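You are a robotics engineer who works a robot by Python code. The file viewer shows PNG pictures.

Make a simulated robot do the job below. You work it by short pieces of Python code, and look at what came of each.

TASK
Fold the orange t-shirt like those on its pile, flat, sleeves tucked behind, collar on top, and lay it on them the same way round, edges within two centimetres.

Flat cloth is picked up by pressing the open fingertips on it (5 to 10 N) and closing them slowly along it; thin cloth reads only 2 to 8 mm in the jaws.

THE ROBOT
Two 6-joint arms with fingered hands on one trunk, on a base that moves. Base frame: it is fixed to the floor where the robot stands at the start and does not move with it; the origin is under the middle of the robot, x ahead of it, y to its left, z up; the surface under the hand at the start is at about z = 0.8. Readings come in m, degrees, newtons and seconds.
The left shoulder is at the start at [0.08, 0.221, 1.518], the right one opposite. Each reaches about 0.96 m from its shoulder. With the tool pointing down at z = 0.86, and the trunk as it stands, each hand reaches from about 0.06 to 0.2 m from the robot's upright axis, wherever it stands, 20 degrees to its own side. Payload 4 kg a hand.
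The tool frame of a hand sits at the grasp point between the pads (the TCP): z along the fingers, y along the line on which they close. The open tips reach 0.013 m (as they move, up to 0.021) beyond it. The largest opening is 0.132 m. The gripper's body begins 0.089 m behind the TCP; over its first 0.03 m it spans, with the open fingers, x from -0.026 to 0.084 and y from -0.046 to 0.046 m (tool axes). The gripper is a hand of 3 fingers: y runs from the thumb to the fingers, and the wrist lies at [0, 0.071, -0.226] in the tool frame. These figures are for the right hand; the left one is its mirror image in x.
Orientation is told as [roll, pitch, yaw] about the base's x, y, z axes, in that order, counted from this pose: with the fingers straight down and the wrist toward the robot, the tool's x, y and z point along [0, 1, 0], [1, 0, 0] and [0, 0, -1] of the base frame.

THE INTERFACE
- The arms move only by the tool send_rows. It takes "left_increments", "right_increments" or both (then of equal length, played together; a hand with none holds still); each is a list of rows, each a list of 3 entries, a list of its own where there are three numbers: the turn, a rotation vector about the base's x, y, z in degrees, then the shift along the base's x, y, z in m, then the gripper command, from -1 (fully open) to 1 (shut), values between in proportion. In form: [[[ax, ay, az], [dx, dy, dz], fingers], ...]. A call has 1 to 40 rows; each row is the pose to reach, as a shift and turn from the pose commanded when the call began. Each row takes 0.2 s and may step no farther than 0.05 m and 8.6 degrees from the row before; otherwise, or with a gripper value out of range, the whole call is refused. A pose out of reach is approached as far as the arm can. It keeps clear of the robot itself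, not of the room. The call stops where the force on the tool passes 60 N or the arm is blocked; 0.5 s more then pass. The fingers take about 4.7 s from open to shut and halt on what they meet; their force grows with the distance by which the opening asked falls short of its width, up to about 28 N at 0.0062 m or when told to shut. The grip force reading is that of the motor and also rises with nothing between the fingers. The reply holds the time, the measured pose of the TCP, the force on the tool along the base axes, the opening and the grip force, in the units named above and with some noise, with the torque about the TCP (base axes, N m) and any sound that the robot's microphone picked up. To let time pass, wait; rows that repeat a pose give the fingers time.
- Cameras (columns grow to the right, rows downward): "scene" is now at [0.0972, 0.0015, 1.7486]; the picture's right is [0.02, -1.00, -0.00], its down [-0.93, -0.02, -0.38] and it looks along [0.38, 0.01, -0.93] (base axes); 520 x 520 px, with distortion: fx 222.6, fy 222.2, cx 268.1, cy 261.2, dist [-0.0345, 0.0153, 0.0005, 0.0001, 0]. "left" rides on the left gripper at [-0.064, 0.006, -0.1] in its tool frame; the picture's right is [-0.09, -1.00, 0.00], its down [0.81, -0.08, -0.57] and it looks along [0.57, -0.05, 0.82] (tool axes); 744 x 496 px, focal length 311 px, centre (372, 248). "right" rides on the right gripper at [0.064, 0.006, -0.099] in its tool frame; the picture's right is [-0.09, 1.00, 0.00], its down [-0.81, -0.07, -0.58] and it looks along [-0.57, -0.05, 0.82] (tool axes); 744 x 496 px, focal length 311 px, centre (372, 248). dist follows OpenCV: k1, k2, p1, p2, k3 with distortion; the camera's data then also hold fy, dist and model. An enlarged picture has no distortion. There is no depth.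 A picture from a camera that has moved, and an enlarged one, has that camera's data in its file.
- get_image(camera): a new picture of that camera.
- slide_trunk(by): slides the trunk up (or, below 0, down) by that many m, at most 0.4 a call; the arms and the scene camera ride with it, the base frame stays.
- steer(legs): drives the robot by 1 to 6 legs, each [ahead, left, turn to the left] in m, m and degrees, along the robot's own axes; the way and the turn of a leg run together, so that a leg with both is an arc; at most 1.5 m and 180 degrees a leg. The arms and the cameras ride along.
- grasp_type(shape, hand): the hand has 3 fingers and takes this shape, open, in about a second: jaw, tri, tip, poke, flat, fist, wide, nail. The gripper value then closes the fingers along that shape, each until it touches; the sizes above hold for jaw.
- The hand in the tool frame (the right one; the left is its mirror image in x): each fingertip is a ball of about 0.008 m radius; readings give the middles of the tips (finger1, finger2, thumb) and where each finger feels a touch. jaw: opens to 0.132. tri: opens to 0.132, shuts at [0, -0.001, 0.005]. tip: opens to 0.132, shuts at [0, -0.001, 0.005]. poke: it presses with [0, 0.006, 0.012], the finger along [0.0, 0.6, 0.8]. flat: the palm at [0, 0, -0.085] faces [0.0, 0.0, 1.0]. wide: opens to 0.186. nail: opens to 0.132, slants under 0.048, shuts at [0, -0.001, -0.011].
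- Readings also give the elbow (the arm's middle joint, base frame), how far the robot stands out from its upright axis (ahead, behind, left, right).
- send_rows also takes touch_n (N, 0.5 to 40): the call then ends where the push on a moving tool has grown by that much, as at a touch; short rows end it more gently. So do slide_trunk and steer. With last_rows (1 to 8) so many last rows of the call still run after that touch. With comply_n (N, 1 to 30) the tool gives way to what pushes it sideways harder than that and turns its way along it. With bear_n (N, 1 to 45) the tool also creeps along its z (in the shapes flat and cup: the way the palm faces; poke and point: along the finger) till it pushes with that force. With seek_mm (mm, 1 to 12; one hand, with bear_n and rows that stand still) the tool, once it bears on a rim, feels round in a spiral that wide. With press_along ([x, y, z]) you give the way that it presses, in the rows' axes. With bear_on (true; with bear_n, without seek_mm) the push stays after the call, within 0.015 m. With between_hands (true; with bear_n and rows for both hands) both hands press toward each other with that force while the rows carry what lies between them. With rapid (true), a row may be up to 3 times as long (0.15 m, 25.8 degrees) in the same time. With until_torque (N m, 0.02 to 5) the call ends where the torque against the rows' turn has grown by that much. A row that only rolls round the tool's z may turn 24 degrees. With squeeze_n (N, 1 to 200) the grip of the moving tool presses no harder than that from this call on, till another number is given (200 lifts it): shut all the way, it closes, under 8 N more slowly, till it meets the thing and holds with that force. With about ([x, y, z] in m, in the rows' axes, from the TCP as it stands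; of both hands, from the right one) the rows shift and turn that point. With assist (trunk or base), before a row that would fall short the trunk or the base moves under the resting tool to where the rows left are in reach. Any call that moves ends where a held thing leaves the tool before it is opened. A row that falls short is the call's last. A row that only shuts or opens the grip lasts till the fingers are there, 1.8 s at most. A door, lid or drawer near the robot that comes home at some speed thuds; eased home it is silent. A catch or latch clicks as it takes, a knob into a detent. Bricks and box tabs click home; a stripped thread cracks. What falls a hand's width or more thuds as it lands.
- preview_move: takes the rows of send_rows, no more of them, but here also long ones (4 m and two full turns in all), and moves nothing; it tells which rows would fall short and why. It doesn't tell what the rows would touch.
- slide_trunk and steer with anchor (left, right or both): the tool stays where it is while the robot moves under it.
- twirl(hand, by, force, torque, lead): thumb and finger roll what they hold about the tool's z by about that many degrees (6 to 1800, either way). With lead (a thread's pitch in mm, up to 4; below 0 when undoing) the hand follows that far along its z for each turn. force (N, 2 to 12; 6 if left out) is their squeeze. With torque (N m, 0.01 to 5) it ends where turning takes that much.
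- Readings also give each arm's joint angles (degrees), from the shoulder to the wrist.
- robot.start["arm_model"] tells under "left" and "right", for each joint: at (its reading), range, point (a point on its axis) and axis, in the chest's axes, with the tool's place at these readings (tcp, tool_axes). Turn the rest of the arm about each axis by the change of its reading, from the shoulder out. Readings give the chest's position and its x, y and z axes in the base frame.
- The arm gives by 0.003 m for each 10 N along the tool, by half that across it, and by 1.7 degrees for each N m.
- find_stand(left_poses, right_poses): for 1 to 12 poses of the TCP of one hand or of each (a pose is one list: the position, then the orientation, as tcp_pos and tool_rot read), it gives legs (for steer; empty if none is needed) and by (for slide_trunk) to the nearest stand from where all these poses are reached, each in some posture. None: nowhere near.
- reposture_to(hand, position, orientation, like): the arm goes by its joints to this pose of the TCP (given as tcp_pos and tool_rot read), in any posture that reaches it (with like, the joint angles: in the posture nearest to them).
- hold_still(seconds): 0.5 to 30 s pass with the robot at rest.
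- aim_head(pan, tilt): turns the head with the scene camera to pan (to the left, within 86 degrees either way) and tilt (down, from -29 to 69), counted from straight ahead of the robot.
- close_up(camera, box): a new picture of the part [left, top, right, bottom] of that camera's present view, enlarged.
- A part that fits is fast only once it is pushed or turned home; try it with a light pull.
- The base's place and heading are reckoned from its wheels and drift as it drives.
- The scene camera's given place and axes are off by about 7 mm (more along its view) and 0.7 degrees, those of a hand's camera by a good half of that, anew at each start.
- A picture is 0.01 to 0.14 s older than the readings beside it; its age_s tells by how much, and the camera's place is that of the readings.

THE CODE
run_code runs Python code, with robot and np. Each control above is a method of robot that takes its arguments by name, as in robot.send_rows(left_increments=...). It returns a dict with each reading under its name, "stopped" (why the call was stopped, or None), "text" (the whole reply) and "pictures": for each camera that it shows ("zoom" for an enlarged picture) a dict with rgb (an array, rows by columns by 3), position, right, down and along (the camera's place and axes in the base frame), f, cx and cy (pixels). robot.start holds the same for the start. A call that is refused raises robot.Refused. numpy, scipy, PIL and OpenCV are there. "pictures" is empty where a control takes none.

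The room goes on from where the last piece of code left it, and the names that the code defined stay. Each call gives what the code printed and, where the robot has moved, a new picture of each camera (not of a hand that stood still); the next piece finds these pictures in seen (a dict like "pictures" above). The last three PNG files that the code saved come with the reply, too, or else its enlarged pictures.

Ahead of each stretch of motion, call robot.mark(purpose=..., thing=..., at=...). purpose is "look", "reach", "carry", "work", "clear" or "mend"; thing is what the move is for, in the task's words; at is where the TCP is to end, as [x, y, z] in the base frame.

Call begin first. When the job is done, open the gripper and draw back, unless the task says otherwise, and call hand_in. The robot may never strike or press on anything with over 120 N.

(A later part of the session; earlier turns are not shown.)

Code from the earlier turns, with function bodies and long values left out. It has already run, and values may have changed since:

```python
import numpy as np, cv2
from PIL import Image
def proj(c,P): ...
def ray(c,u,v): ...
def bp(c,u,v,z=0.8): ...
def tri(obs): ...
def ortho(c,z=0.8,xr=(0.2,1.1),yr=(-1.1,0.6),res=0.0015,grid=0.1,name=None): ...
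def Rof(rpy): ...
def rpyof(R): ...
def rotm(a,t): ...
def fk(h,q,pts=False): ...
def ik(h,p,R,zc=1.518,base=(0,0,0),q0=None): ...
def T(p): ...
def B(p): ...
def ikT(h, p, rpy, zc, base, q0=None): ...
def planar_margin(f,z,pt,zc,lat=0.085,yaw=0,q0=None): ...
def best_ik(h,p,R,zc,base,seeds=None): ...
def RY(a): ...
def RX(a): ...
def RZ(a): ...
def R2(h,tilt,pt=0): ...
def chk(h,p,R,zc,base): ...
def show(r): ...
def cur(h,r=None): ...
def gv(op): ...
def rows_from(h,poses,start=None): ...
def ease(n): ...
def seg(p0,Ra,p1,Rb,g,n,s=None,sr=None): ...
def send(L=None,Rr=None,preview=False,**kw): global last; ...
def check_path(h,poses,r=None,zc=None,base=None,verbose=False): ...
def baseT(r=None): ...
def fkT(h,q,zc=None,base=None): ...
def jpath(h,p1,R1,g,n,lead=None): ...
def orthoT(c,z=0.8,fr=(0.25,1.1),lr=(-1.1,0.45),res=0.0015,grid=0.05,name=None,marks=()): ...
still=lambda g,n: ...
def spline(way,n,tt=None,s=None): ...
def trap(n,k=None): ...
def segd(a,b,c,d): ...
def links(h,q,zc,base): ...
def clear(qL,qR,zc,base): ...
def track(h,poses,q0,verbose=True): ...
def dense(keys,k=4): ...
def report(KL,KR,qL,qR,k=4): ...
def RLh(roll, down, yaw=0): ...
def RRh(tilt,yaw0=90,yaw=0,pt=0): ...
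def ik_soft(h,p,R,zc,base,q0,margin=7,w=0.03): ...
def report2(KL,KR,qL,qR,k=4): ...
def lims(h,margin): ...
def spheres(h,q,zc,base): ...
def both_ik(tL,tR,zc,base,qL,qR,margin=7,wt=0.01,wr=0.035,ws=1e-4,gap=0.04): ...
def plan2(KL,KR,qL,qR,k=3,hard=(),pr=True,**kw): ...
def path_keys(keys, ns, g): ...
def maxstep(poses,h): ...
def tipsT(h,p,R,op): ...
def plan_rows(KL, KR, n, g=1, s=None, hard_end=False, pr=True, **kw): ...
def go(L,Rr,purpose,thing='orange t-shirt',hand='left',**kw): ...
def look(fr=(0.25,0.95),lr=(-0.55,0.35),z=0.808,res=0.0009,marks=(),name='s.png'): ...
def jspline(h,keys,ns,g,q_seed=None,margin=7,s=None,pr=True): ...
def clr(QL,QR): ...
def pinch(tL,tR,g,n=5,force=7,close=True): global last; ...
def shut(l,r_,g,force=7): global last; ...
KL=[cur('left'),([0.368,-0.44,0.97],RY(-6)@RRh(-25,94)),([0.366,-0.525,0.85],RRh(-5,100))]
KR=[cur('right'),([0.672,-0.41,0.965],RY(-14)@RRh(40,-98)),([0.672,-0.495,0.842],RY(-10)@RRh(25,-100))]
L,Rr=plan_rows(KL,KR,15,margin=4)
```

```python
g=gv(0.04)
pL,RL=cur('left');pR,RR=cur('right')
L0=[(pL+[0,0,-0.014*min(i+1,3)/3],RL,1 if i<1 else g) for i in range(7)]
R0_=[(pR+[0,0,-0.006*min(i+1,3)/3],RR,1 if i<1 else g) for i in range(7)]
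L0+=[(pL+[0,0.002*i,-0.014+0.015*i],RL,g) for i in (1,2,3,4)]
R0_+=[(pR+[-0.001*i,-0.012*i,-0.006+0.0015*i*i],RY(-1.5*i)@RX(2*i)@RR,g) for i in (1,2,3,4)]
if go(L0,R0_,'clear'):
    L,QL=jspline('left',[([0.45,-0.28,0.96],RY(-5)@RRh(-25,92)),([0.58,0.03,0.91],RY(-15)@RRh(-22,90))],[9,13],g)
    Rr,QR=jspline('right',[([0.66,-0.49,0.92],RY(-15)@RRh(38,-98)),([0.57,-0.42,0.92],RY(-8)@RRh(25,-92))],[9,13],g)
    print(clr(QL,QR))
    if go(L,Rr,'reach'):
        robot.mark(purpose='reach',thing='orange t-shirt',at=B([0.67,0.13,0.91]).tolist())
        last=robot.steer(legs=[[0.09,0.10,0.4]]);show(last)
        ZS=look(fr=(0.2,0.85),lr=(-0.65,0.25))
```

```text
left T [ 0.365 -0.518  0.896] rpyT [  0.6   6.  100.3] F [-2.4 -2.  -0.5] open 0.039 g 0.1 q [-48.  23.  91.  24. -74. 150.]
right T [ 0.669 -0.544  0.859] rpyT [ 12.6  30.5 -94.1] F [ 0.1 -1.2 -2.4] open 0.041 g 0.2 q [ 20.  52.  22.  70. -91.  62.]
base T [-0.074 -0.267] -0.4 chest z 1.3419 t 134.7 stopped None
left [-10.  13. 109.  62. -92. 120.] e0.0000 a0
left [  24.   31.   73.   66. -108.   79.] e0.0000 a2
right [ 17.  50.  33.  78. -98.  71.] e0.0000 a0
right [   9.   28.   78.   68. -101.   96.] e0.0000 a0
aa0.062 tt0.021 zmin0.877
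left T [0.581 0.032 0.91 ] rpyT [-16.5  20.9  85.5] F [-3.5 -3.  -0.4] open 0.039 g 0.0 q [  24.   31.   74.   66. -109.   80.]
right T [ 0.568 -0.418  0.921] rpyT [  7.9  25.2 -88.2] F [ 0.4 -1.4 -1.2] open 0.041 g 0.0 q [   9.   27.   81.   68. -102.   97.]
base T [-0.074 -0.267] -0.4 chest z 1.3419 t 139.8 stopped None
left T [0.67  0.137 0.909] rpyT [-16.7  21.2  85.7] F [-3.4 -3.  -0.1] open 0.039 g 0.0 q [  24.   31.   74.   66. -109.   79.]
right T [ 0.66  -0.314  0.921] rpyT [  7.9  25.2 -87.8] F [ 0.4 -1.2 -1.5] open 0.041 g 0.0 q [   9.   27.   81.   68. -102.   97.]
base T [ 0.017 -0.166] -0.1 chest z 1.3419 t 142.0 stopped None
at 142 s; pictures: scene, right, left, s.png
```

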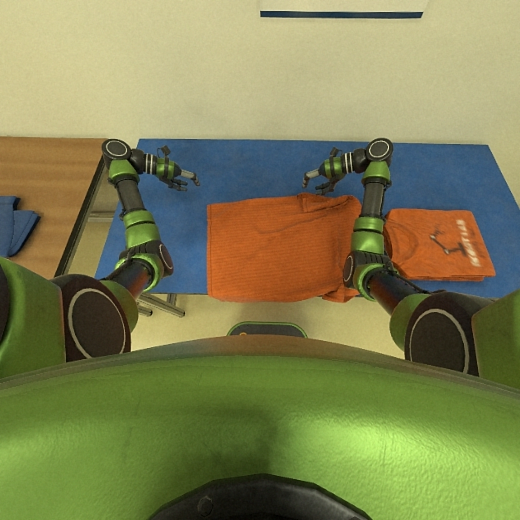

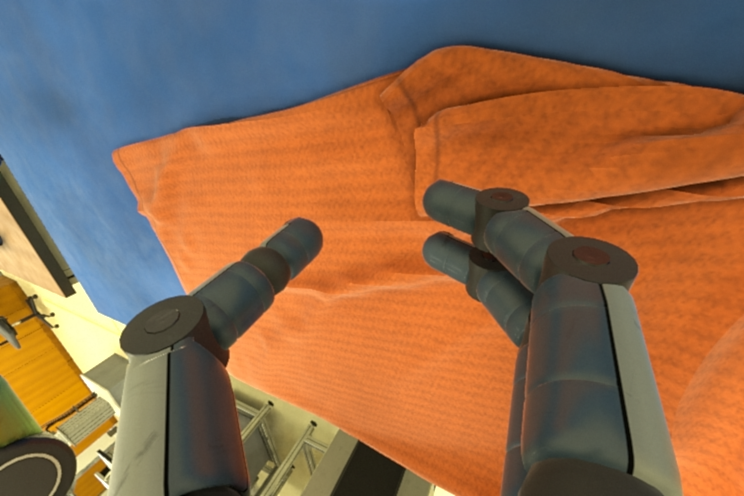

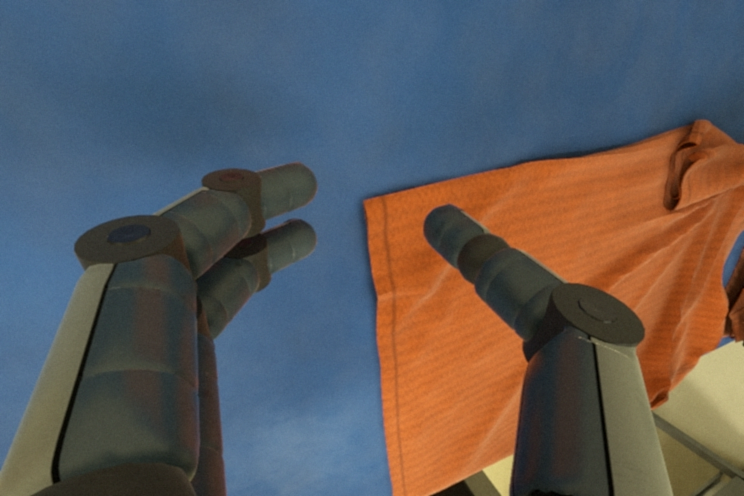

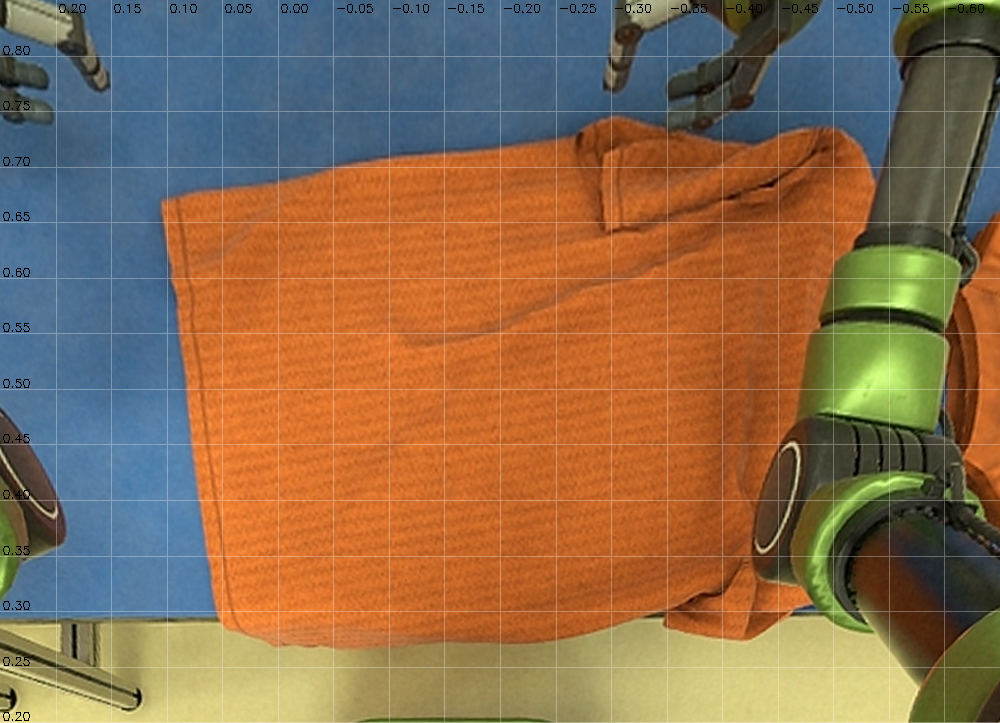

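```python
S8=dict(seen)
A=robot.close_up(camera='left',box=[320,180,480,340])['pictures']['zoom']
Bz=robot.close_up(camera='left',box=[620,100,744,224])['pictures']['zoom']
C=robot.close_up(camera='right',box=[350,30,620,240])['pictures']['zoom']
```

```text
at 142 s; pictures: 165_zoom.png, 166_zoom.png, 167_zoom.png
```

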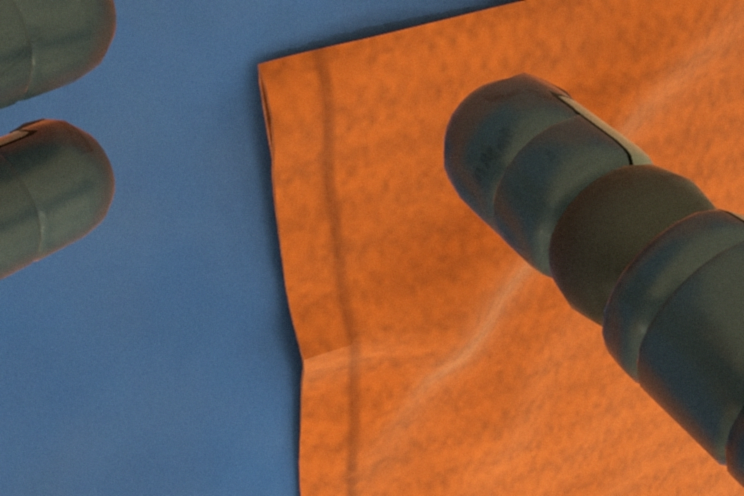

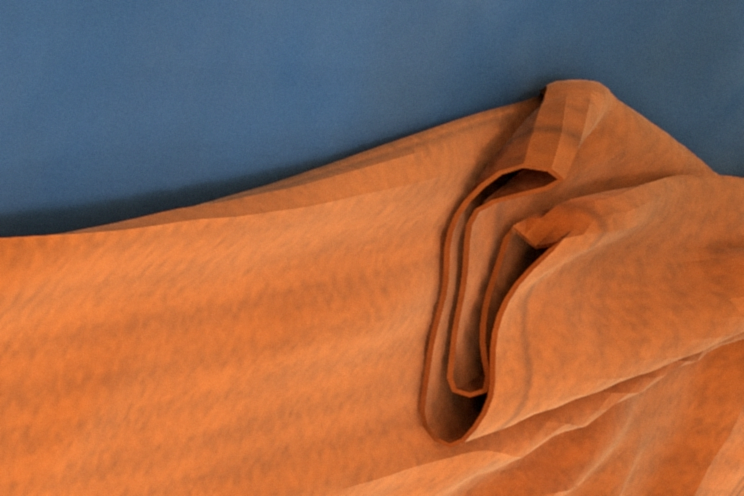

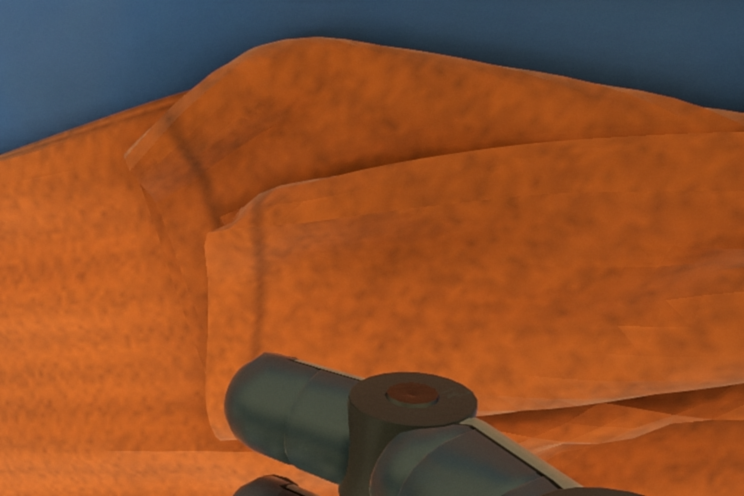

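```python
print('cuff top end',tri([(Bz,517,235),(C,208,233)]),T(tri([(Bz,517,235),(C,208,233)])[0]))
print('cuff inner',T(tri([(Bz,470,440),(C,218,438)])[0]))
mk=tipsT('left',[0.645,0.062,0.815],Rof([0,0,84]),0.04)+tipsT('right',[0.685,-0.328,0.815],RRh(0,-85),0.04)
a=orthoT(S8['left'],0.808,(0.54,0.76),(-0.06,0.16),0.0005,marks=mk)
b=orthoT(S8['right'],0.822,(0.54,0.76),(-0.46,-0.22),0.0005,marks=mk)
Image.fromarray(np.hstack([a,b])).save('s.png')
```

```text
cuff top end (array([ 0.728, -0.164,  0.812]), [array([-1.5,  7.5]), array([ 0.3, -8.2])]) [ 0.686 -0.294  0.812]
cuff inner [ 0.627 -0.299  0.816]
at 142 s; pictures: s.png
```

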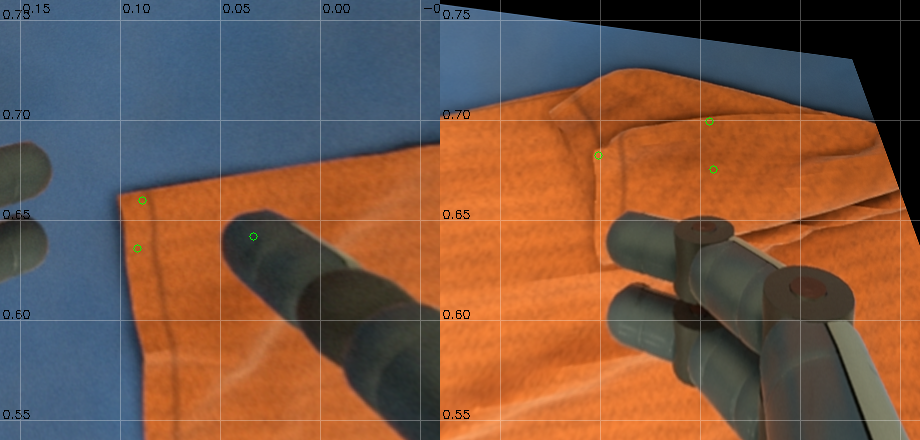

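```python
KL=[cur('left'),([0.648,0.068,0.855],RY(-3)@RRh(-6,95)),([0.646,0.063,0.825],RRh(0,96))]
KR=[cur('right'),([0.677,-0.334,0.86],RRh(6,-84)),([0.679,-0.336,0.830],RRh(0,-82))]
L,Rr=plan_rows(KL,KR,11,g=g,hard_end=True,margin=4)
if go(L,Rr,'reach'):
    last=robot.send_rows(left_increments=still(g,7),right_increments=still(g,7),bear_n=7);show(last)
```

```text
e0.0000 aa0.310 tt0.177 zmin0.850 dev [1. 0. 0.] [0. 0. 0.] end [  8.  27.  73.  41. -99.  95.] [   2.   36.   60.   40. -101.   86.] (np.float64(0.015), np.float64(3.3)) (np.float64(0.012), np.float64(3.2))
left T [0.646 0.062 0.826] rpyT [-0.2  0.  96.2] F [-1.5 -1.7  0.1] open 0.039 g 0.2 q [   8.   26.   75.   41. -100.   96.]
right T [ 0.679 -0.336  0.83 ] rpyT [ -0.2   0.  -82.1] F [ 0.  -0.3  0.3] open 0.041 g 0.1 q [   2.   35.   62.   40. -101.   87.]
base T [ 0.017 -0.166] -0.1 chest z 1.3419 t 144.7 stopped None
left T [0.646 0.063 0.816] rpyT [-0.3 -0.1 96.2] F [-2.6 -0.9  6.9] open 0.0398 g 0.1 q [  8.  26.  73.  40. -98.  94.]
right T [ 0.679 -0.336  0.819] rpyT [  0.   -0.1 -82.1] F [ 0.1 -0.5  8.7] open 0.039 g 0.0 q [   2.   35.   59.   40. -100.   85.]
base T [ 0.017 -0.166] -0.1 chest z 1.342 t 146.8 stopped None
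at 147 s; pictures: scene, right, left
```

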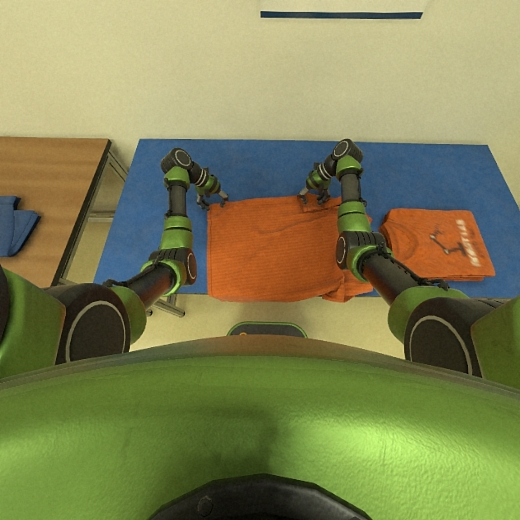

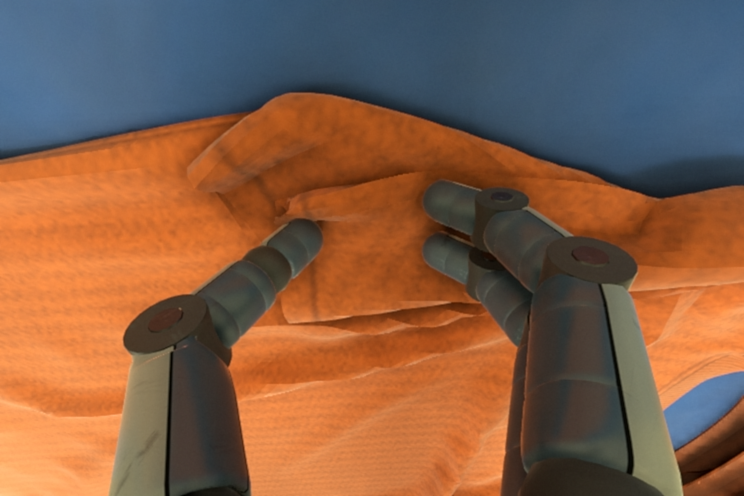

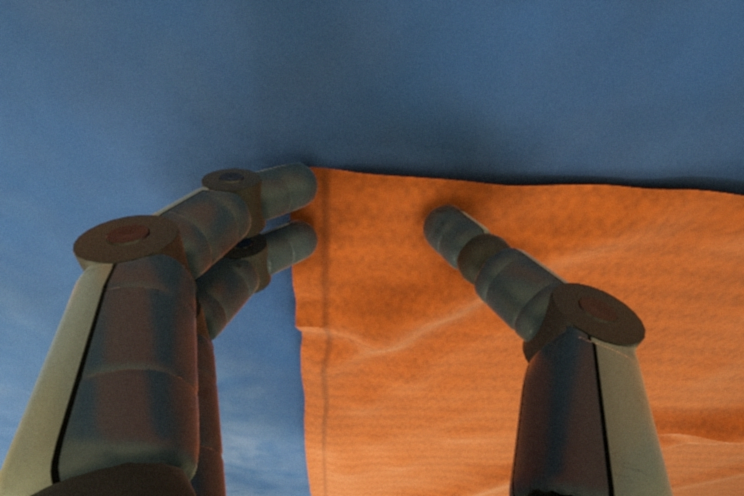

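```python
shut(True,True,g)
if min(last['left_opening'],last['right_opening'])>0.004:
    KL=[cur('left'),([0.652,0.066,0.86],RY(-3)@RRh(-5,95)),([0.70,0.085,0.95],RY(-15)@RRh(-22,92))]
    KR=[cur('right'),([0.69,-0.34,0.87],RY(-5)@RRh(6,-85)),([0.815,-0.375,0.95],RY(-28)@RRh(15,-110))]
    L,Rr=plan_rows(KL,KR,13,margin=4)
    if go(L,Rr,'work'): 
        robot.close_up(camera='scene',box=[170,110,400,310])
```

```text
left T [0.646 0.063 0.813] rpyT [-0.3 -0.1 96.2] F [-3.2 -1.3  7.4] open 0.0105 g 28.5 q [  8.  26.  73.  40. -98.  94.]
right T [ 0.679 -0.337  0.817] rpyT [  0.   -0.1 -82.1] F [ 1.  -1.3  7.9] open 0.0113 g 27.7 q [  2.  35.  59.  40. -99.  85.]
base T [ 0.017 -0.166] -0.1 chest z 1.342 t 150.9 stopped None
[[-0.0124, 0.0074, 0.0031], [0.0122, 0.0069, 0.0019], [-0.0005, -0.0047, -0.0009]] [[0.0127, 0.0085, 0.0038], [-0.0121, 0.0089, 0.0028], [0.0, -0.0065, -0.0003]]
e0.0000 aa0.312 tt0.175 zmin0.842 dev [1. 0. 0.] [1. 0. 0.] end [  18.   35.   73.   66. -105.   87.] [ 10.  40.  62.  60. -77.  87.] (np.float64(0.016), np.float64(2.7)) (np.float64(0.023), np.float64(4.1))
left T [0.7   0.084 0.947] rpyT [-15.1  21.4  86. ] F [-2.7 -5.8 -0.9] open 0.0094 g 27.8 q [  18.   34.   74.   66. -106.   87.]
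right T [ 0.815 -0.374  0.948] rpyT [  23.2   21.5 -101.8] F [-0.2  1.7 -2.2] open 0.0109 g 28.2 q [ 10.  39.  64.  60. -77.  87.]
base T [ 0.017 -0.166] -0.1 chest z 1.3419 t 154.3 stopped None
at 154 s; pictures: scene, right, left, 175_zoom.png
```

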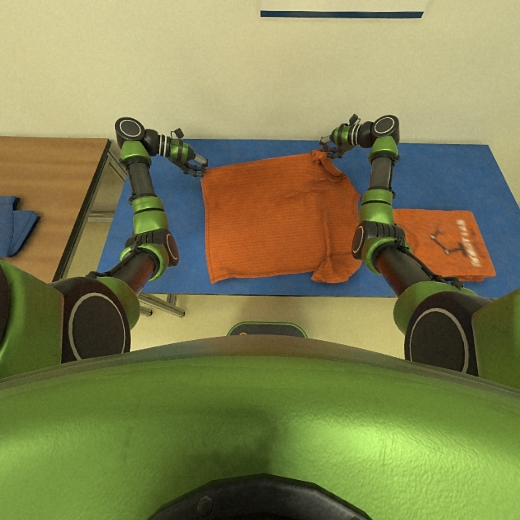

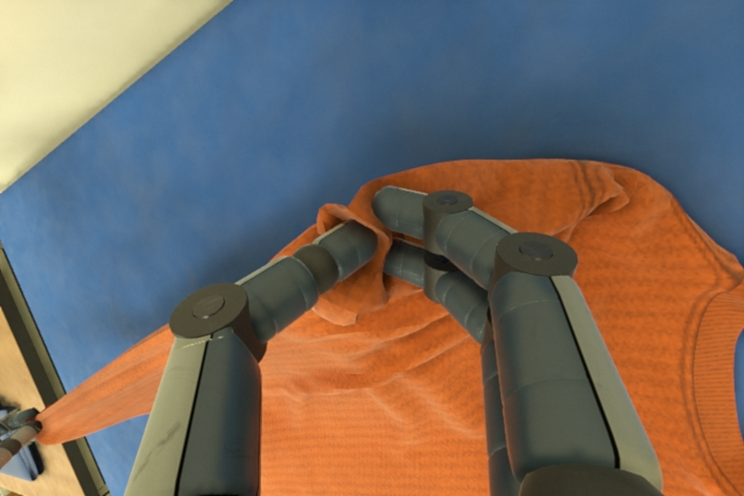

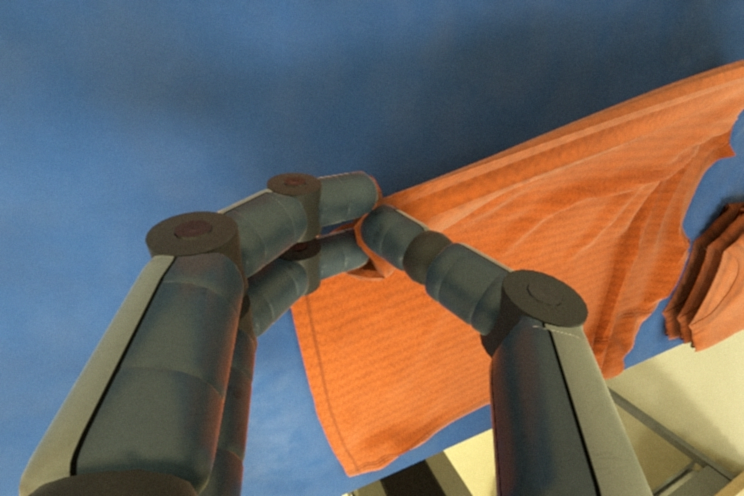

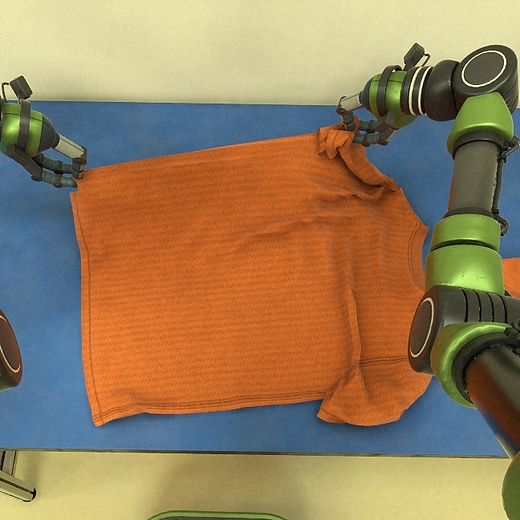

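```python
robot.close_up(camera='scene',box=[300,130,360,190])
robot.close_up(camera='right',box=[240,150,500,340])
robot.close_up(camera='right',box=[0,300,220,460])
```

```text
at 155 s; pictures: 177_zoom.png, 178_zoom.png, 179_zoom.png
```

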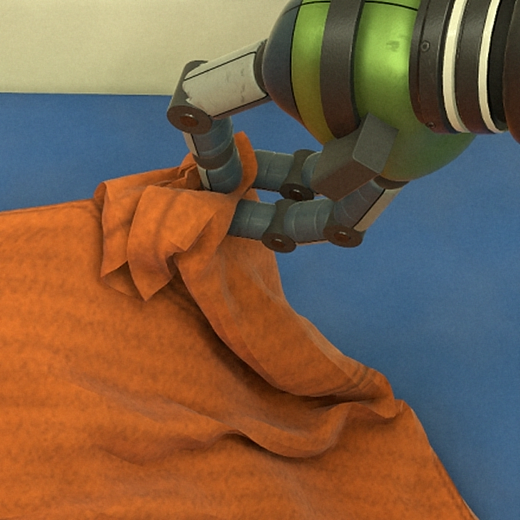

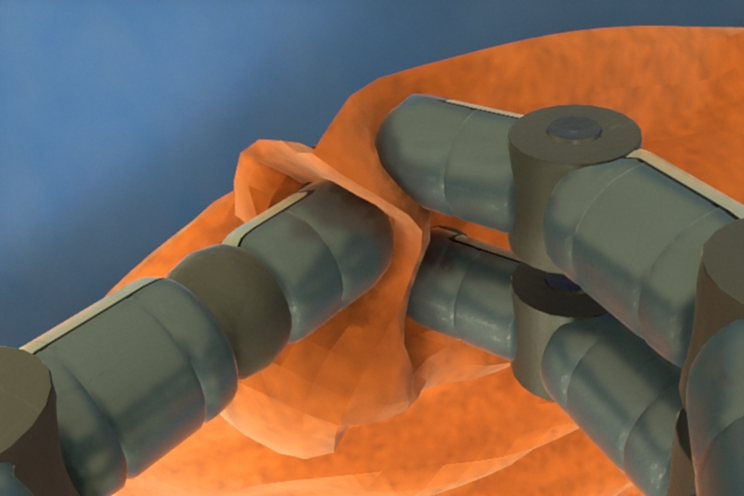

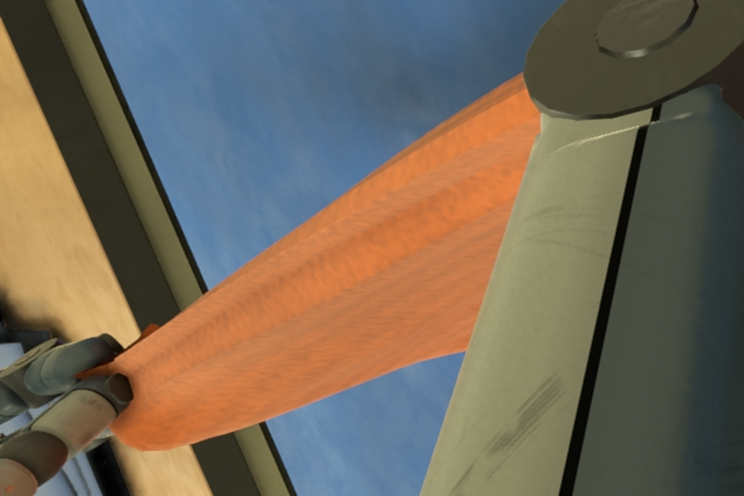

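```python
KL=[cur('left'),([0.79,0.115,0.945],RY(-25)@RRh(-22,92)),([0.825,0.125,0.885],RY(-30)@RRh(-10,95)),([0.755,0.122,0.835],RY(-12)@RRh(-5,95))]
KR=[cur('right'),([0.80,-0.345,0.95],RY(-27)@RRh(15,-105)),([0.83,-0.335,0.91],RY(-30)@RRh(12,-100)),([0.745,-0.338,0.84],RY(-10)@RRh(5,-95))]
L,Rr=plan_rows(KL,KR,18,margin=4)
if go(L,Rr,'work'): ZS=look(fr=(0.28,0.95),lr=(-0.65,0.25))
```

```text
e0.0001 aa0.385 tt0.217 zmin0.858 dev [3. 0. 0.] [2. 0. 0.] end [ 15.  45.  42.  49. -88.  72.] [  4.  39.  54.  47. -85.  86.] (np.float64(0.024), np.float64(3.7)) (np.float64(0.022), np.float64(3.5))
left T [0.755 0.122 0.834] rpyT [-11.5   7.8  93.5] F [-2.5 -3.1  0.2] open 0.0094 g 27.8 q [ 15.  44.  45.  49. -89.  73.]
right T [ 0.744 -0.338  0.839] rpyT [  9.7   6.4 -94. ] F [0.7 0.7 0.6] open 0.0105 g 28.0 q [  4.  37.  57.  46. -86.  87.]
base T [ 0.017 -0.166] -0.1 chest z 1.3419 t 159.0 stopped None
at 159 s; pictures: scene, right, left, s.png
```

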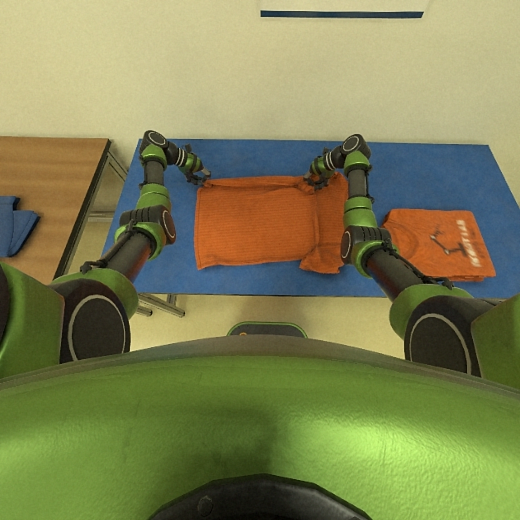

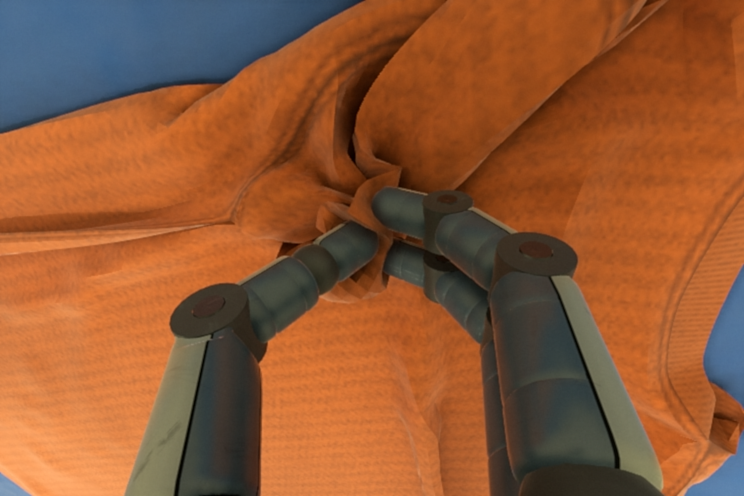

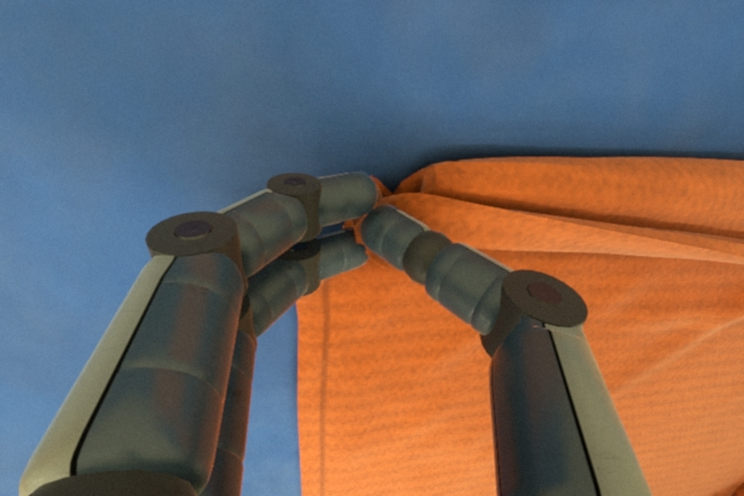

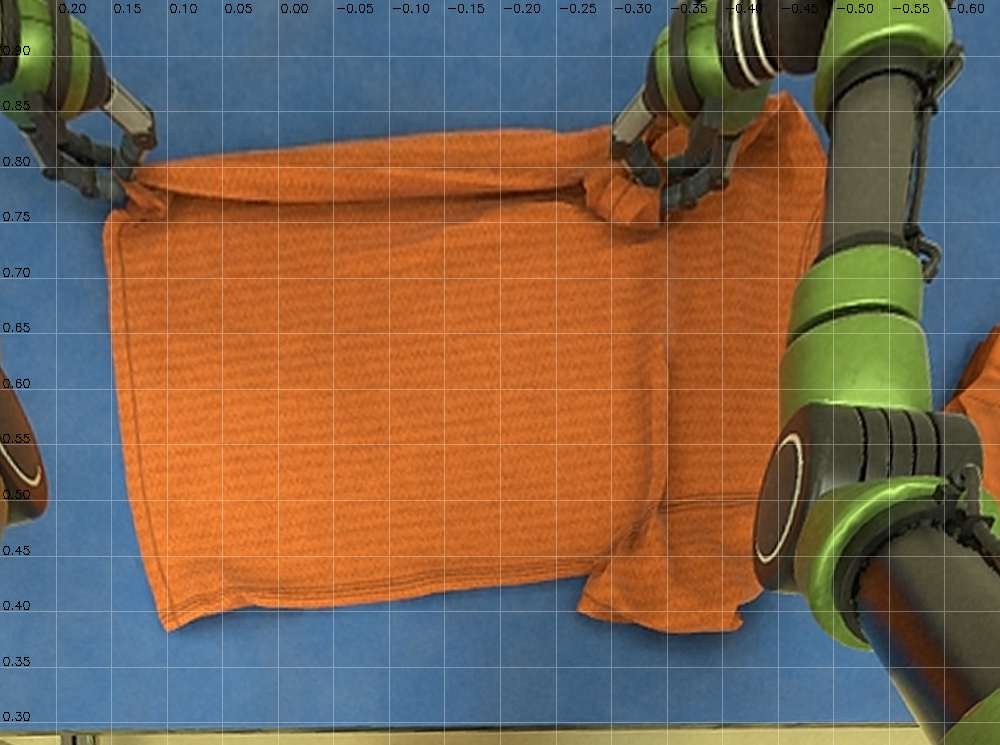

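```python
robot.close_up(camera='left',box=[320,140,560,300])
robot.close_up(camera='right',box=[0,60,360,300])
robot.close_up(camera='scene',box=[185,155,245,215])
```

```text
at 159 s; pictures: 185_zoom.png, 186_zoom.png, 187_zoom.png
```

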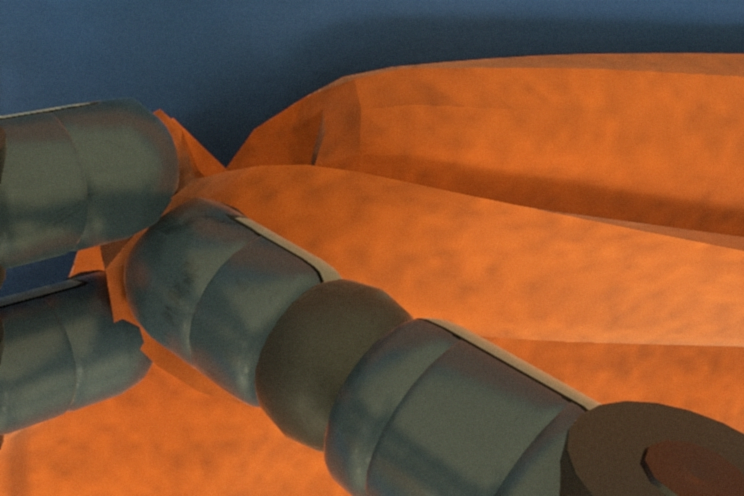

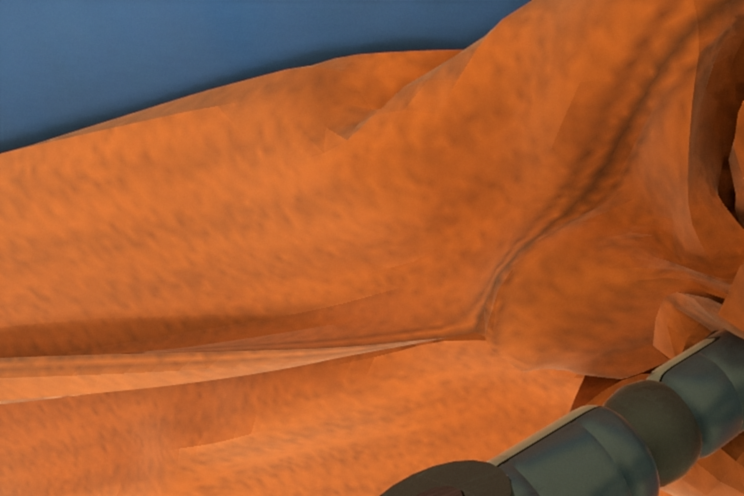

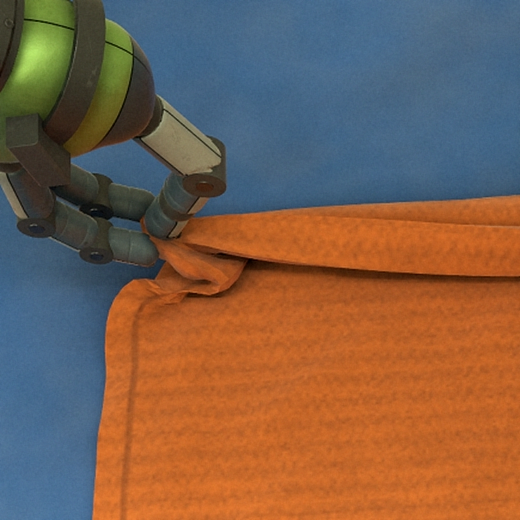

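```python
KL=[cur('left'),([0.70,0.118,0.885],RY(-8)@RRh(-12,95)),([0.615,0.11,0.835],RRh(-3,95))]
KR=[cur('right'),([0.725,-0.34,0.875],RY(-8)@RRh(10,-95)),([0.69,-0.342,0.84],RRh(3,-92))]
L,Rr=plan_rows(KL,KR,12,margin=4)
if go(L,Rr,'work'): ZS=look(fr=(0.28,0.95),lr=(-0.65,0.25))
```

```text
e0.0000 aa0.376 tt0.176 zmin0.860 dev [1. 0. 0.] [1. 0. 0.] end [  15.   24.   78.   45. -107.   92.] [  4.  36.  61.  43. -96.  93.] (np.float64(0.02), np.float64(2.3)) (np.float64(0.012), np.float64(2.0))
left T [0.615 0.11  0.836] rpyT [ 0.2  3.3 94.8] F [-0.8 -3.2  0.1] open 0.0094 g 28.7 q [  15.   24.   80.   45. -107.   92.]
right T [ 0.69  -0.342  0.841] rpyT [ -0.4   3.  -91.8] F [-0.9  1.4  0.1] open 0.0105 g 27.9 q [  4.  35.  63.  43. -97.  94.]
base T [ 0.017 -0.166] -0.1 chest z 1.3419 t 161.9 stopped None
at 162 s; pictures: scene, right, left, s.png
```

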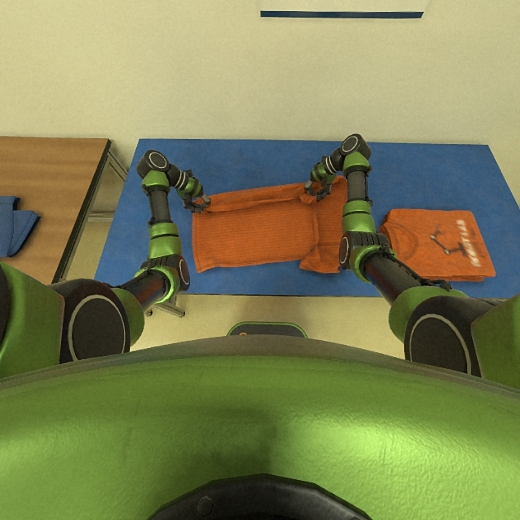

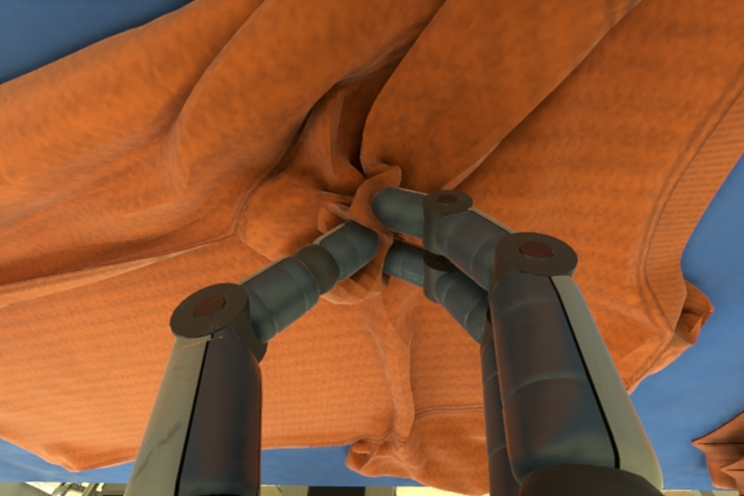

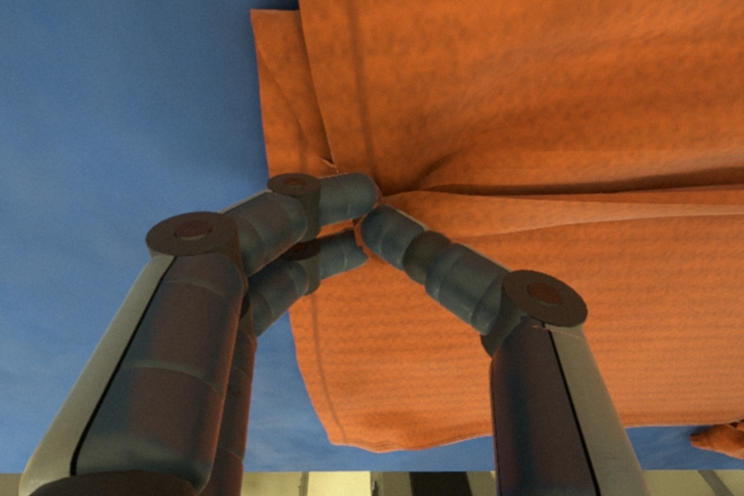

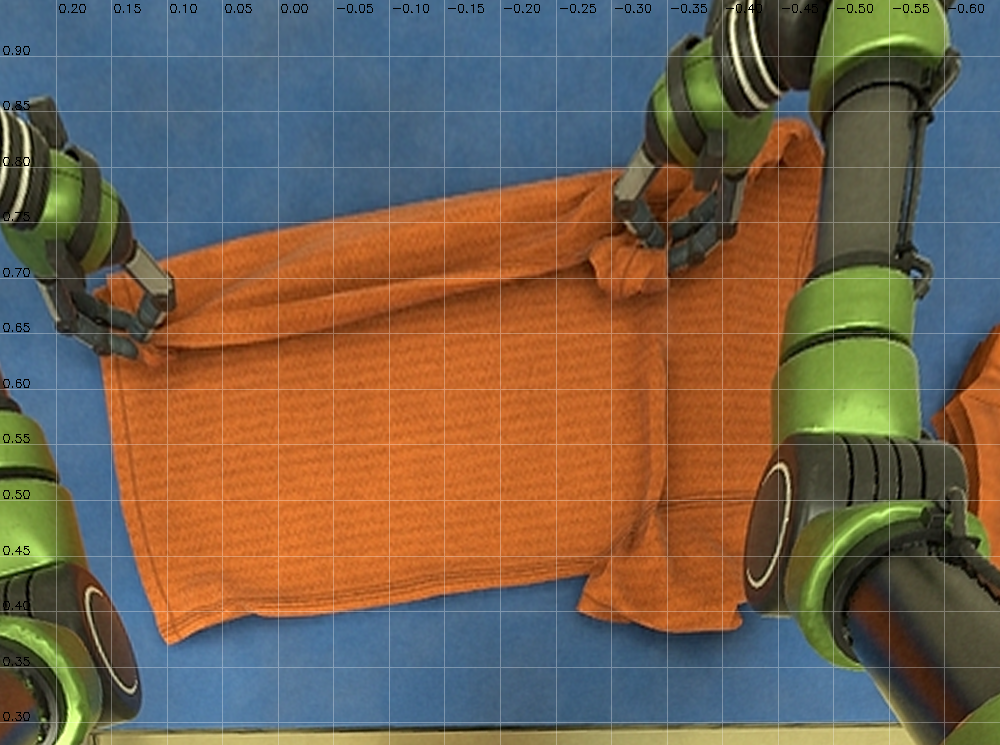

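```python
g=gv(0.04)
pL,RL=cur('left');pR,RR=cur('right')
L0=[(pL,RL,g) for i in range(6)];R0_=[(pR,RR,g) for i in range(6)]
KL=[cur('left'),([0.63,0.115,0.87],RY(-3)@RRh(-10,95)),([0.675,0.13,0.91],RY(-8)@RRh(-22,95))]
KR=[cur('right'),([0.70,-0.345,0.88],RY(-3)@RRh(8,-92)),([0.75,-0.35,0.92],RY(-12)@RRh(15,-95))]
L,Rr=plan_rows(KL,KR,8,g=g,margin=4)
if go(L0+L,R0_+Rr,'mend'): ZS=look(fr=(0.28,0.95),lr=(-0.65,0.25))
```

```text
e0.0000 aa0.379 tt0.178 zmin0.866 dev [2. 0. 0.] [1. 0. 0.] end [  22.   35.   67.   64. -108.   87.] [  8.  40.  62.  56. -93.  90.] (np.float64(0.016), np.float64(3.1)) (np.float64(0.017), np.float64(2.8))
left T [0.675 0.131 0.909] rpyT [-6.4 21.  92.7] F [-3.3 -2.1 -0.3] open 0.041 g 0.1 q [  22.   35.   69.   64. -108.   88.]
right T [ 0.75 -0.35  0.92] rpyT [ 11.1  14.8 -92.3] F [ 0.4 -0.5 -0.8] open 0.0406 g 0.1 q [  8.  39.  65.  56. -94.  90.]
base T [ 0.017 -0.166] -0.1 chest z 1.3419 t 166.0 stopped None
at 166 s; pictures: scene, right, left, s.png
```

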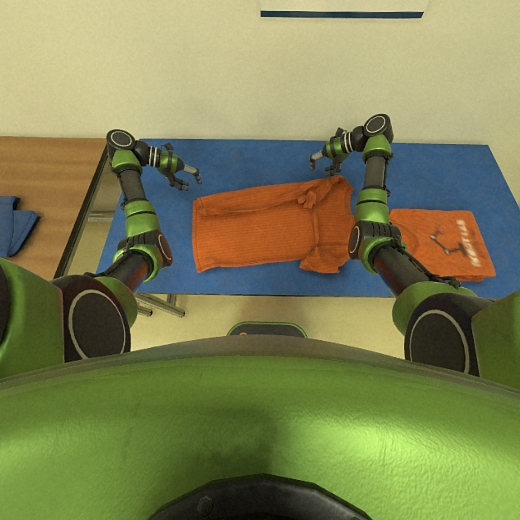

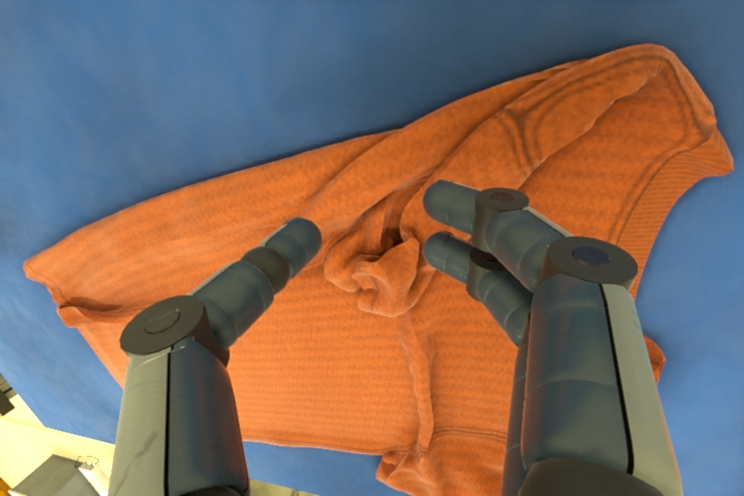

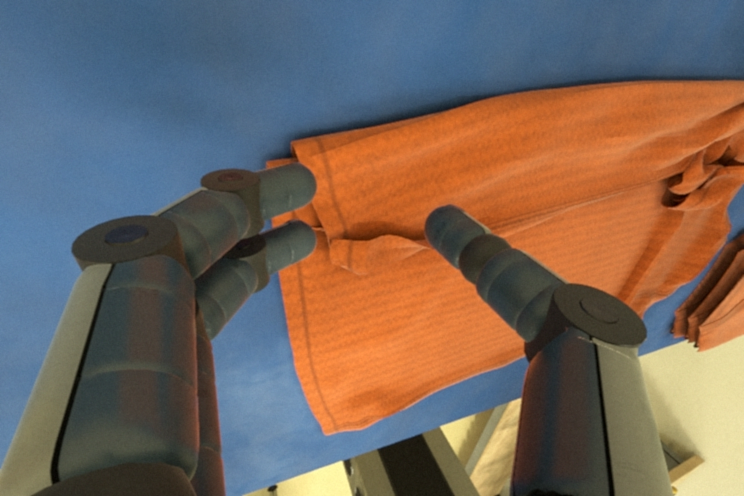

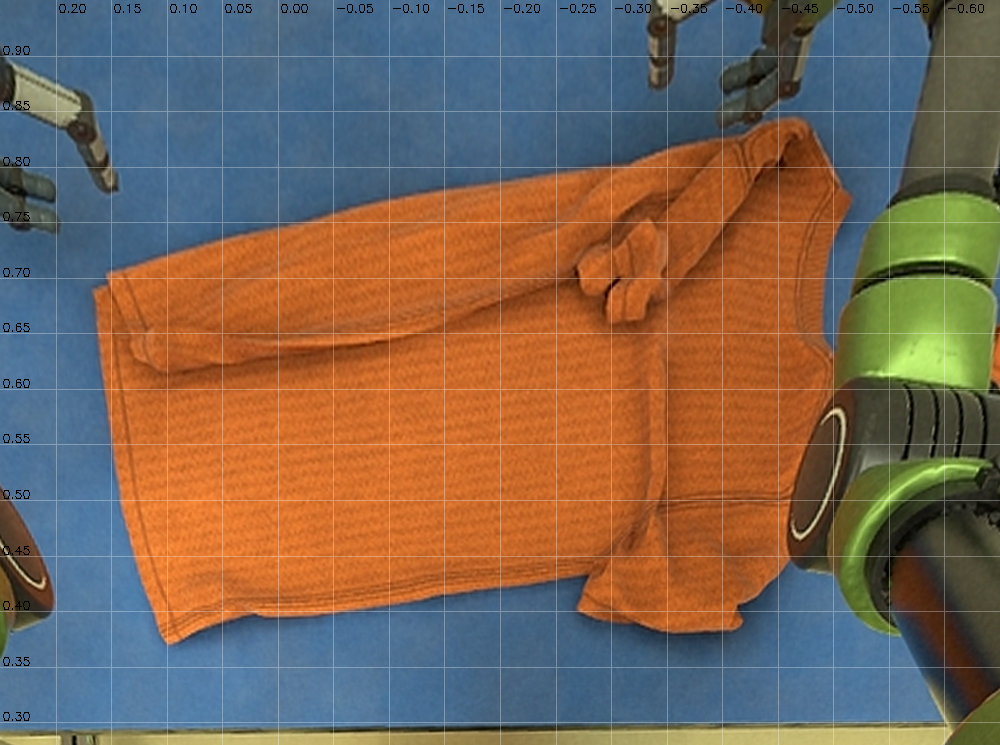

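```python
S9=dict(seen)
A=robot.close_up(camera='left',box=[255,125,495,285])['pictures']['zoom']
Bz=robot.close_up(camera='right',box=[310,190,490,330])['pictures']['zoom']
C=robot.close_up(camera='scene',box=[290,172,350,222])['pictures']['zoom']
```

```text
at 166 s; pictures: 198_zoom.png, 199_zoom.png, 200_zoom.png
```

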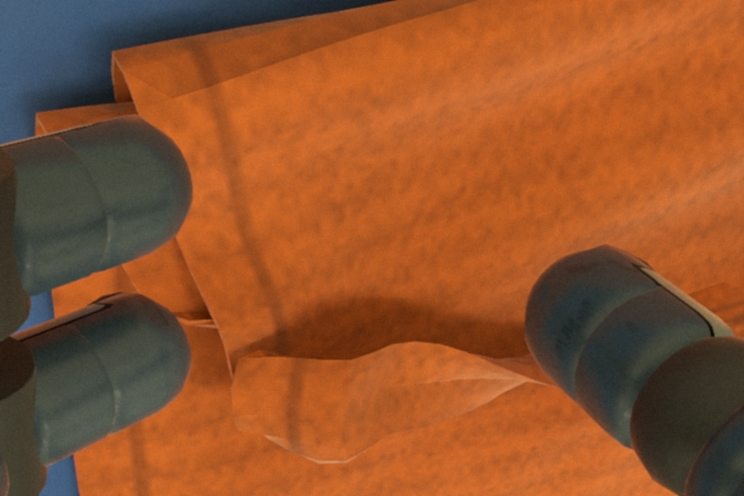

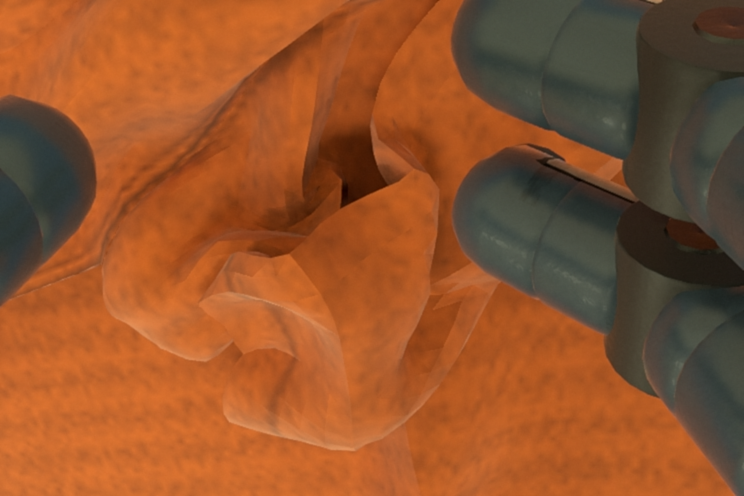

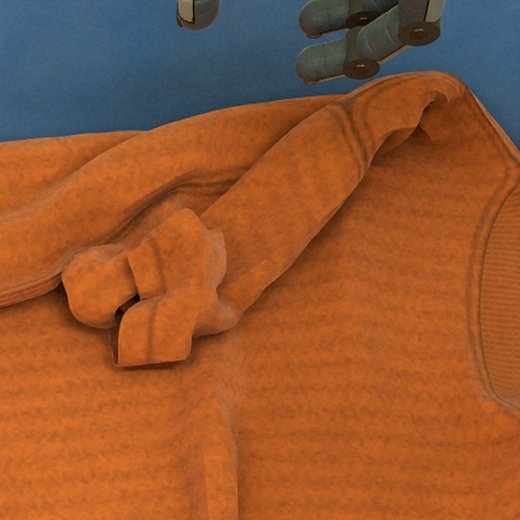

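```python
D=robot.close_up(camera='left',box=[620,125,744,225])['pictures']['zoom']
E=robot.close_up(camera='scene',box=[187,183,237,233])['pictures']['zoom']
F=robot.close_up(camera='right',box=[10,230,170,340])['pictures']['zoom']
```

```text
at 166 s; pictures: 201_zoom.png, 202_zoom.png, 203_zoom.png
```

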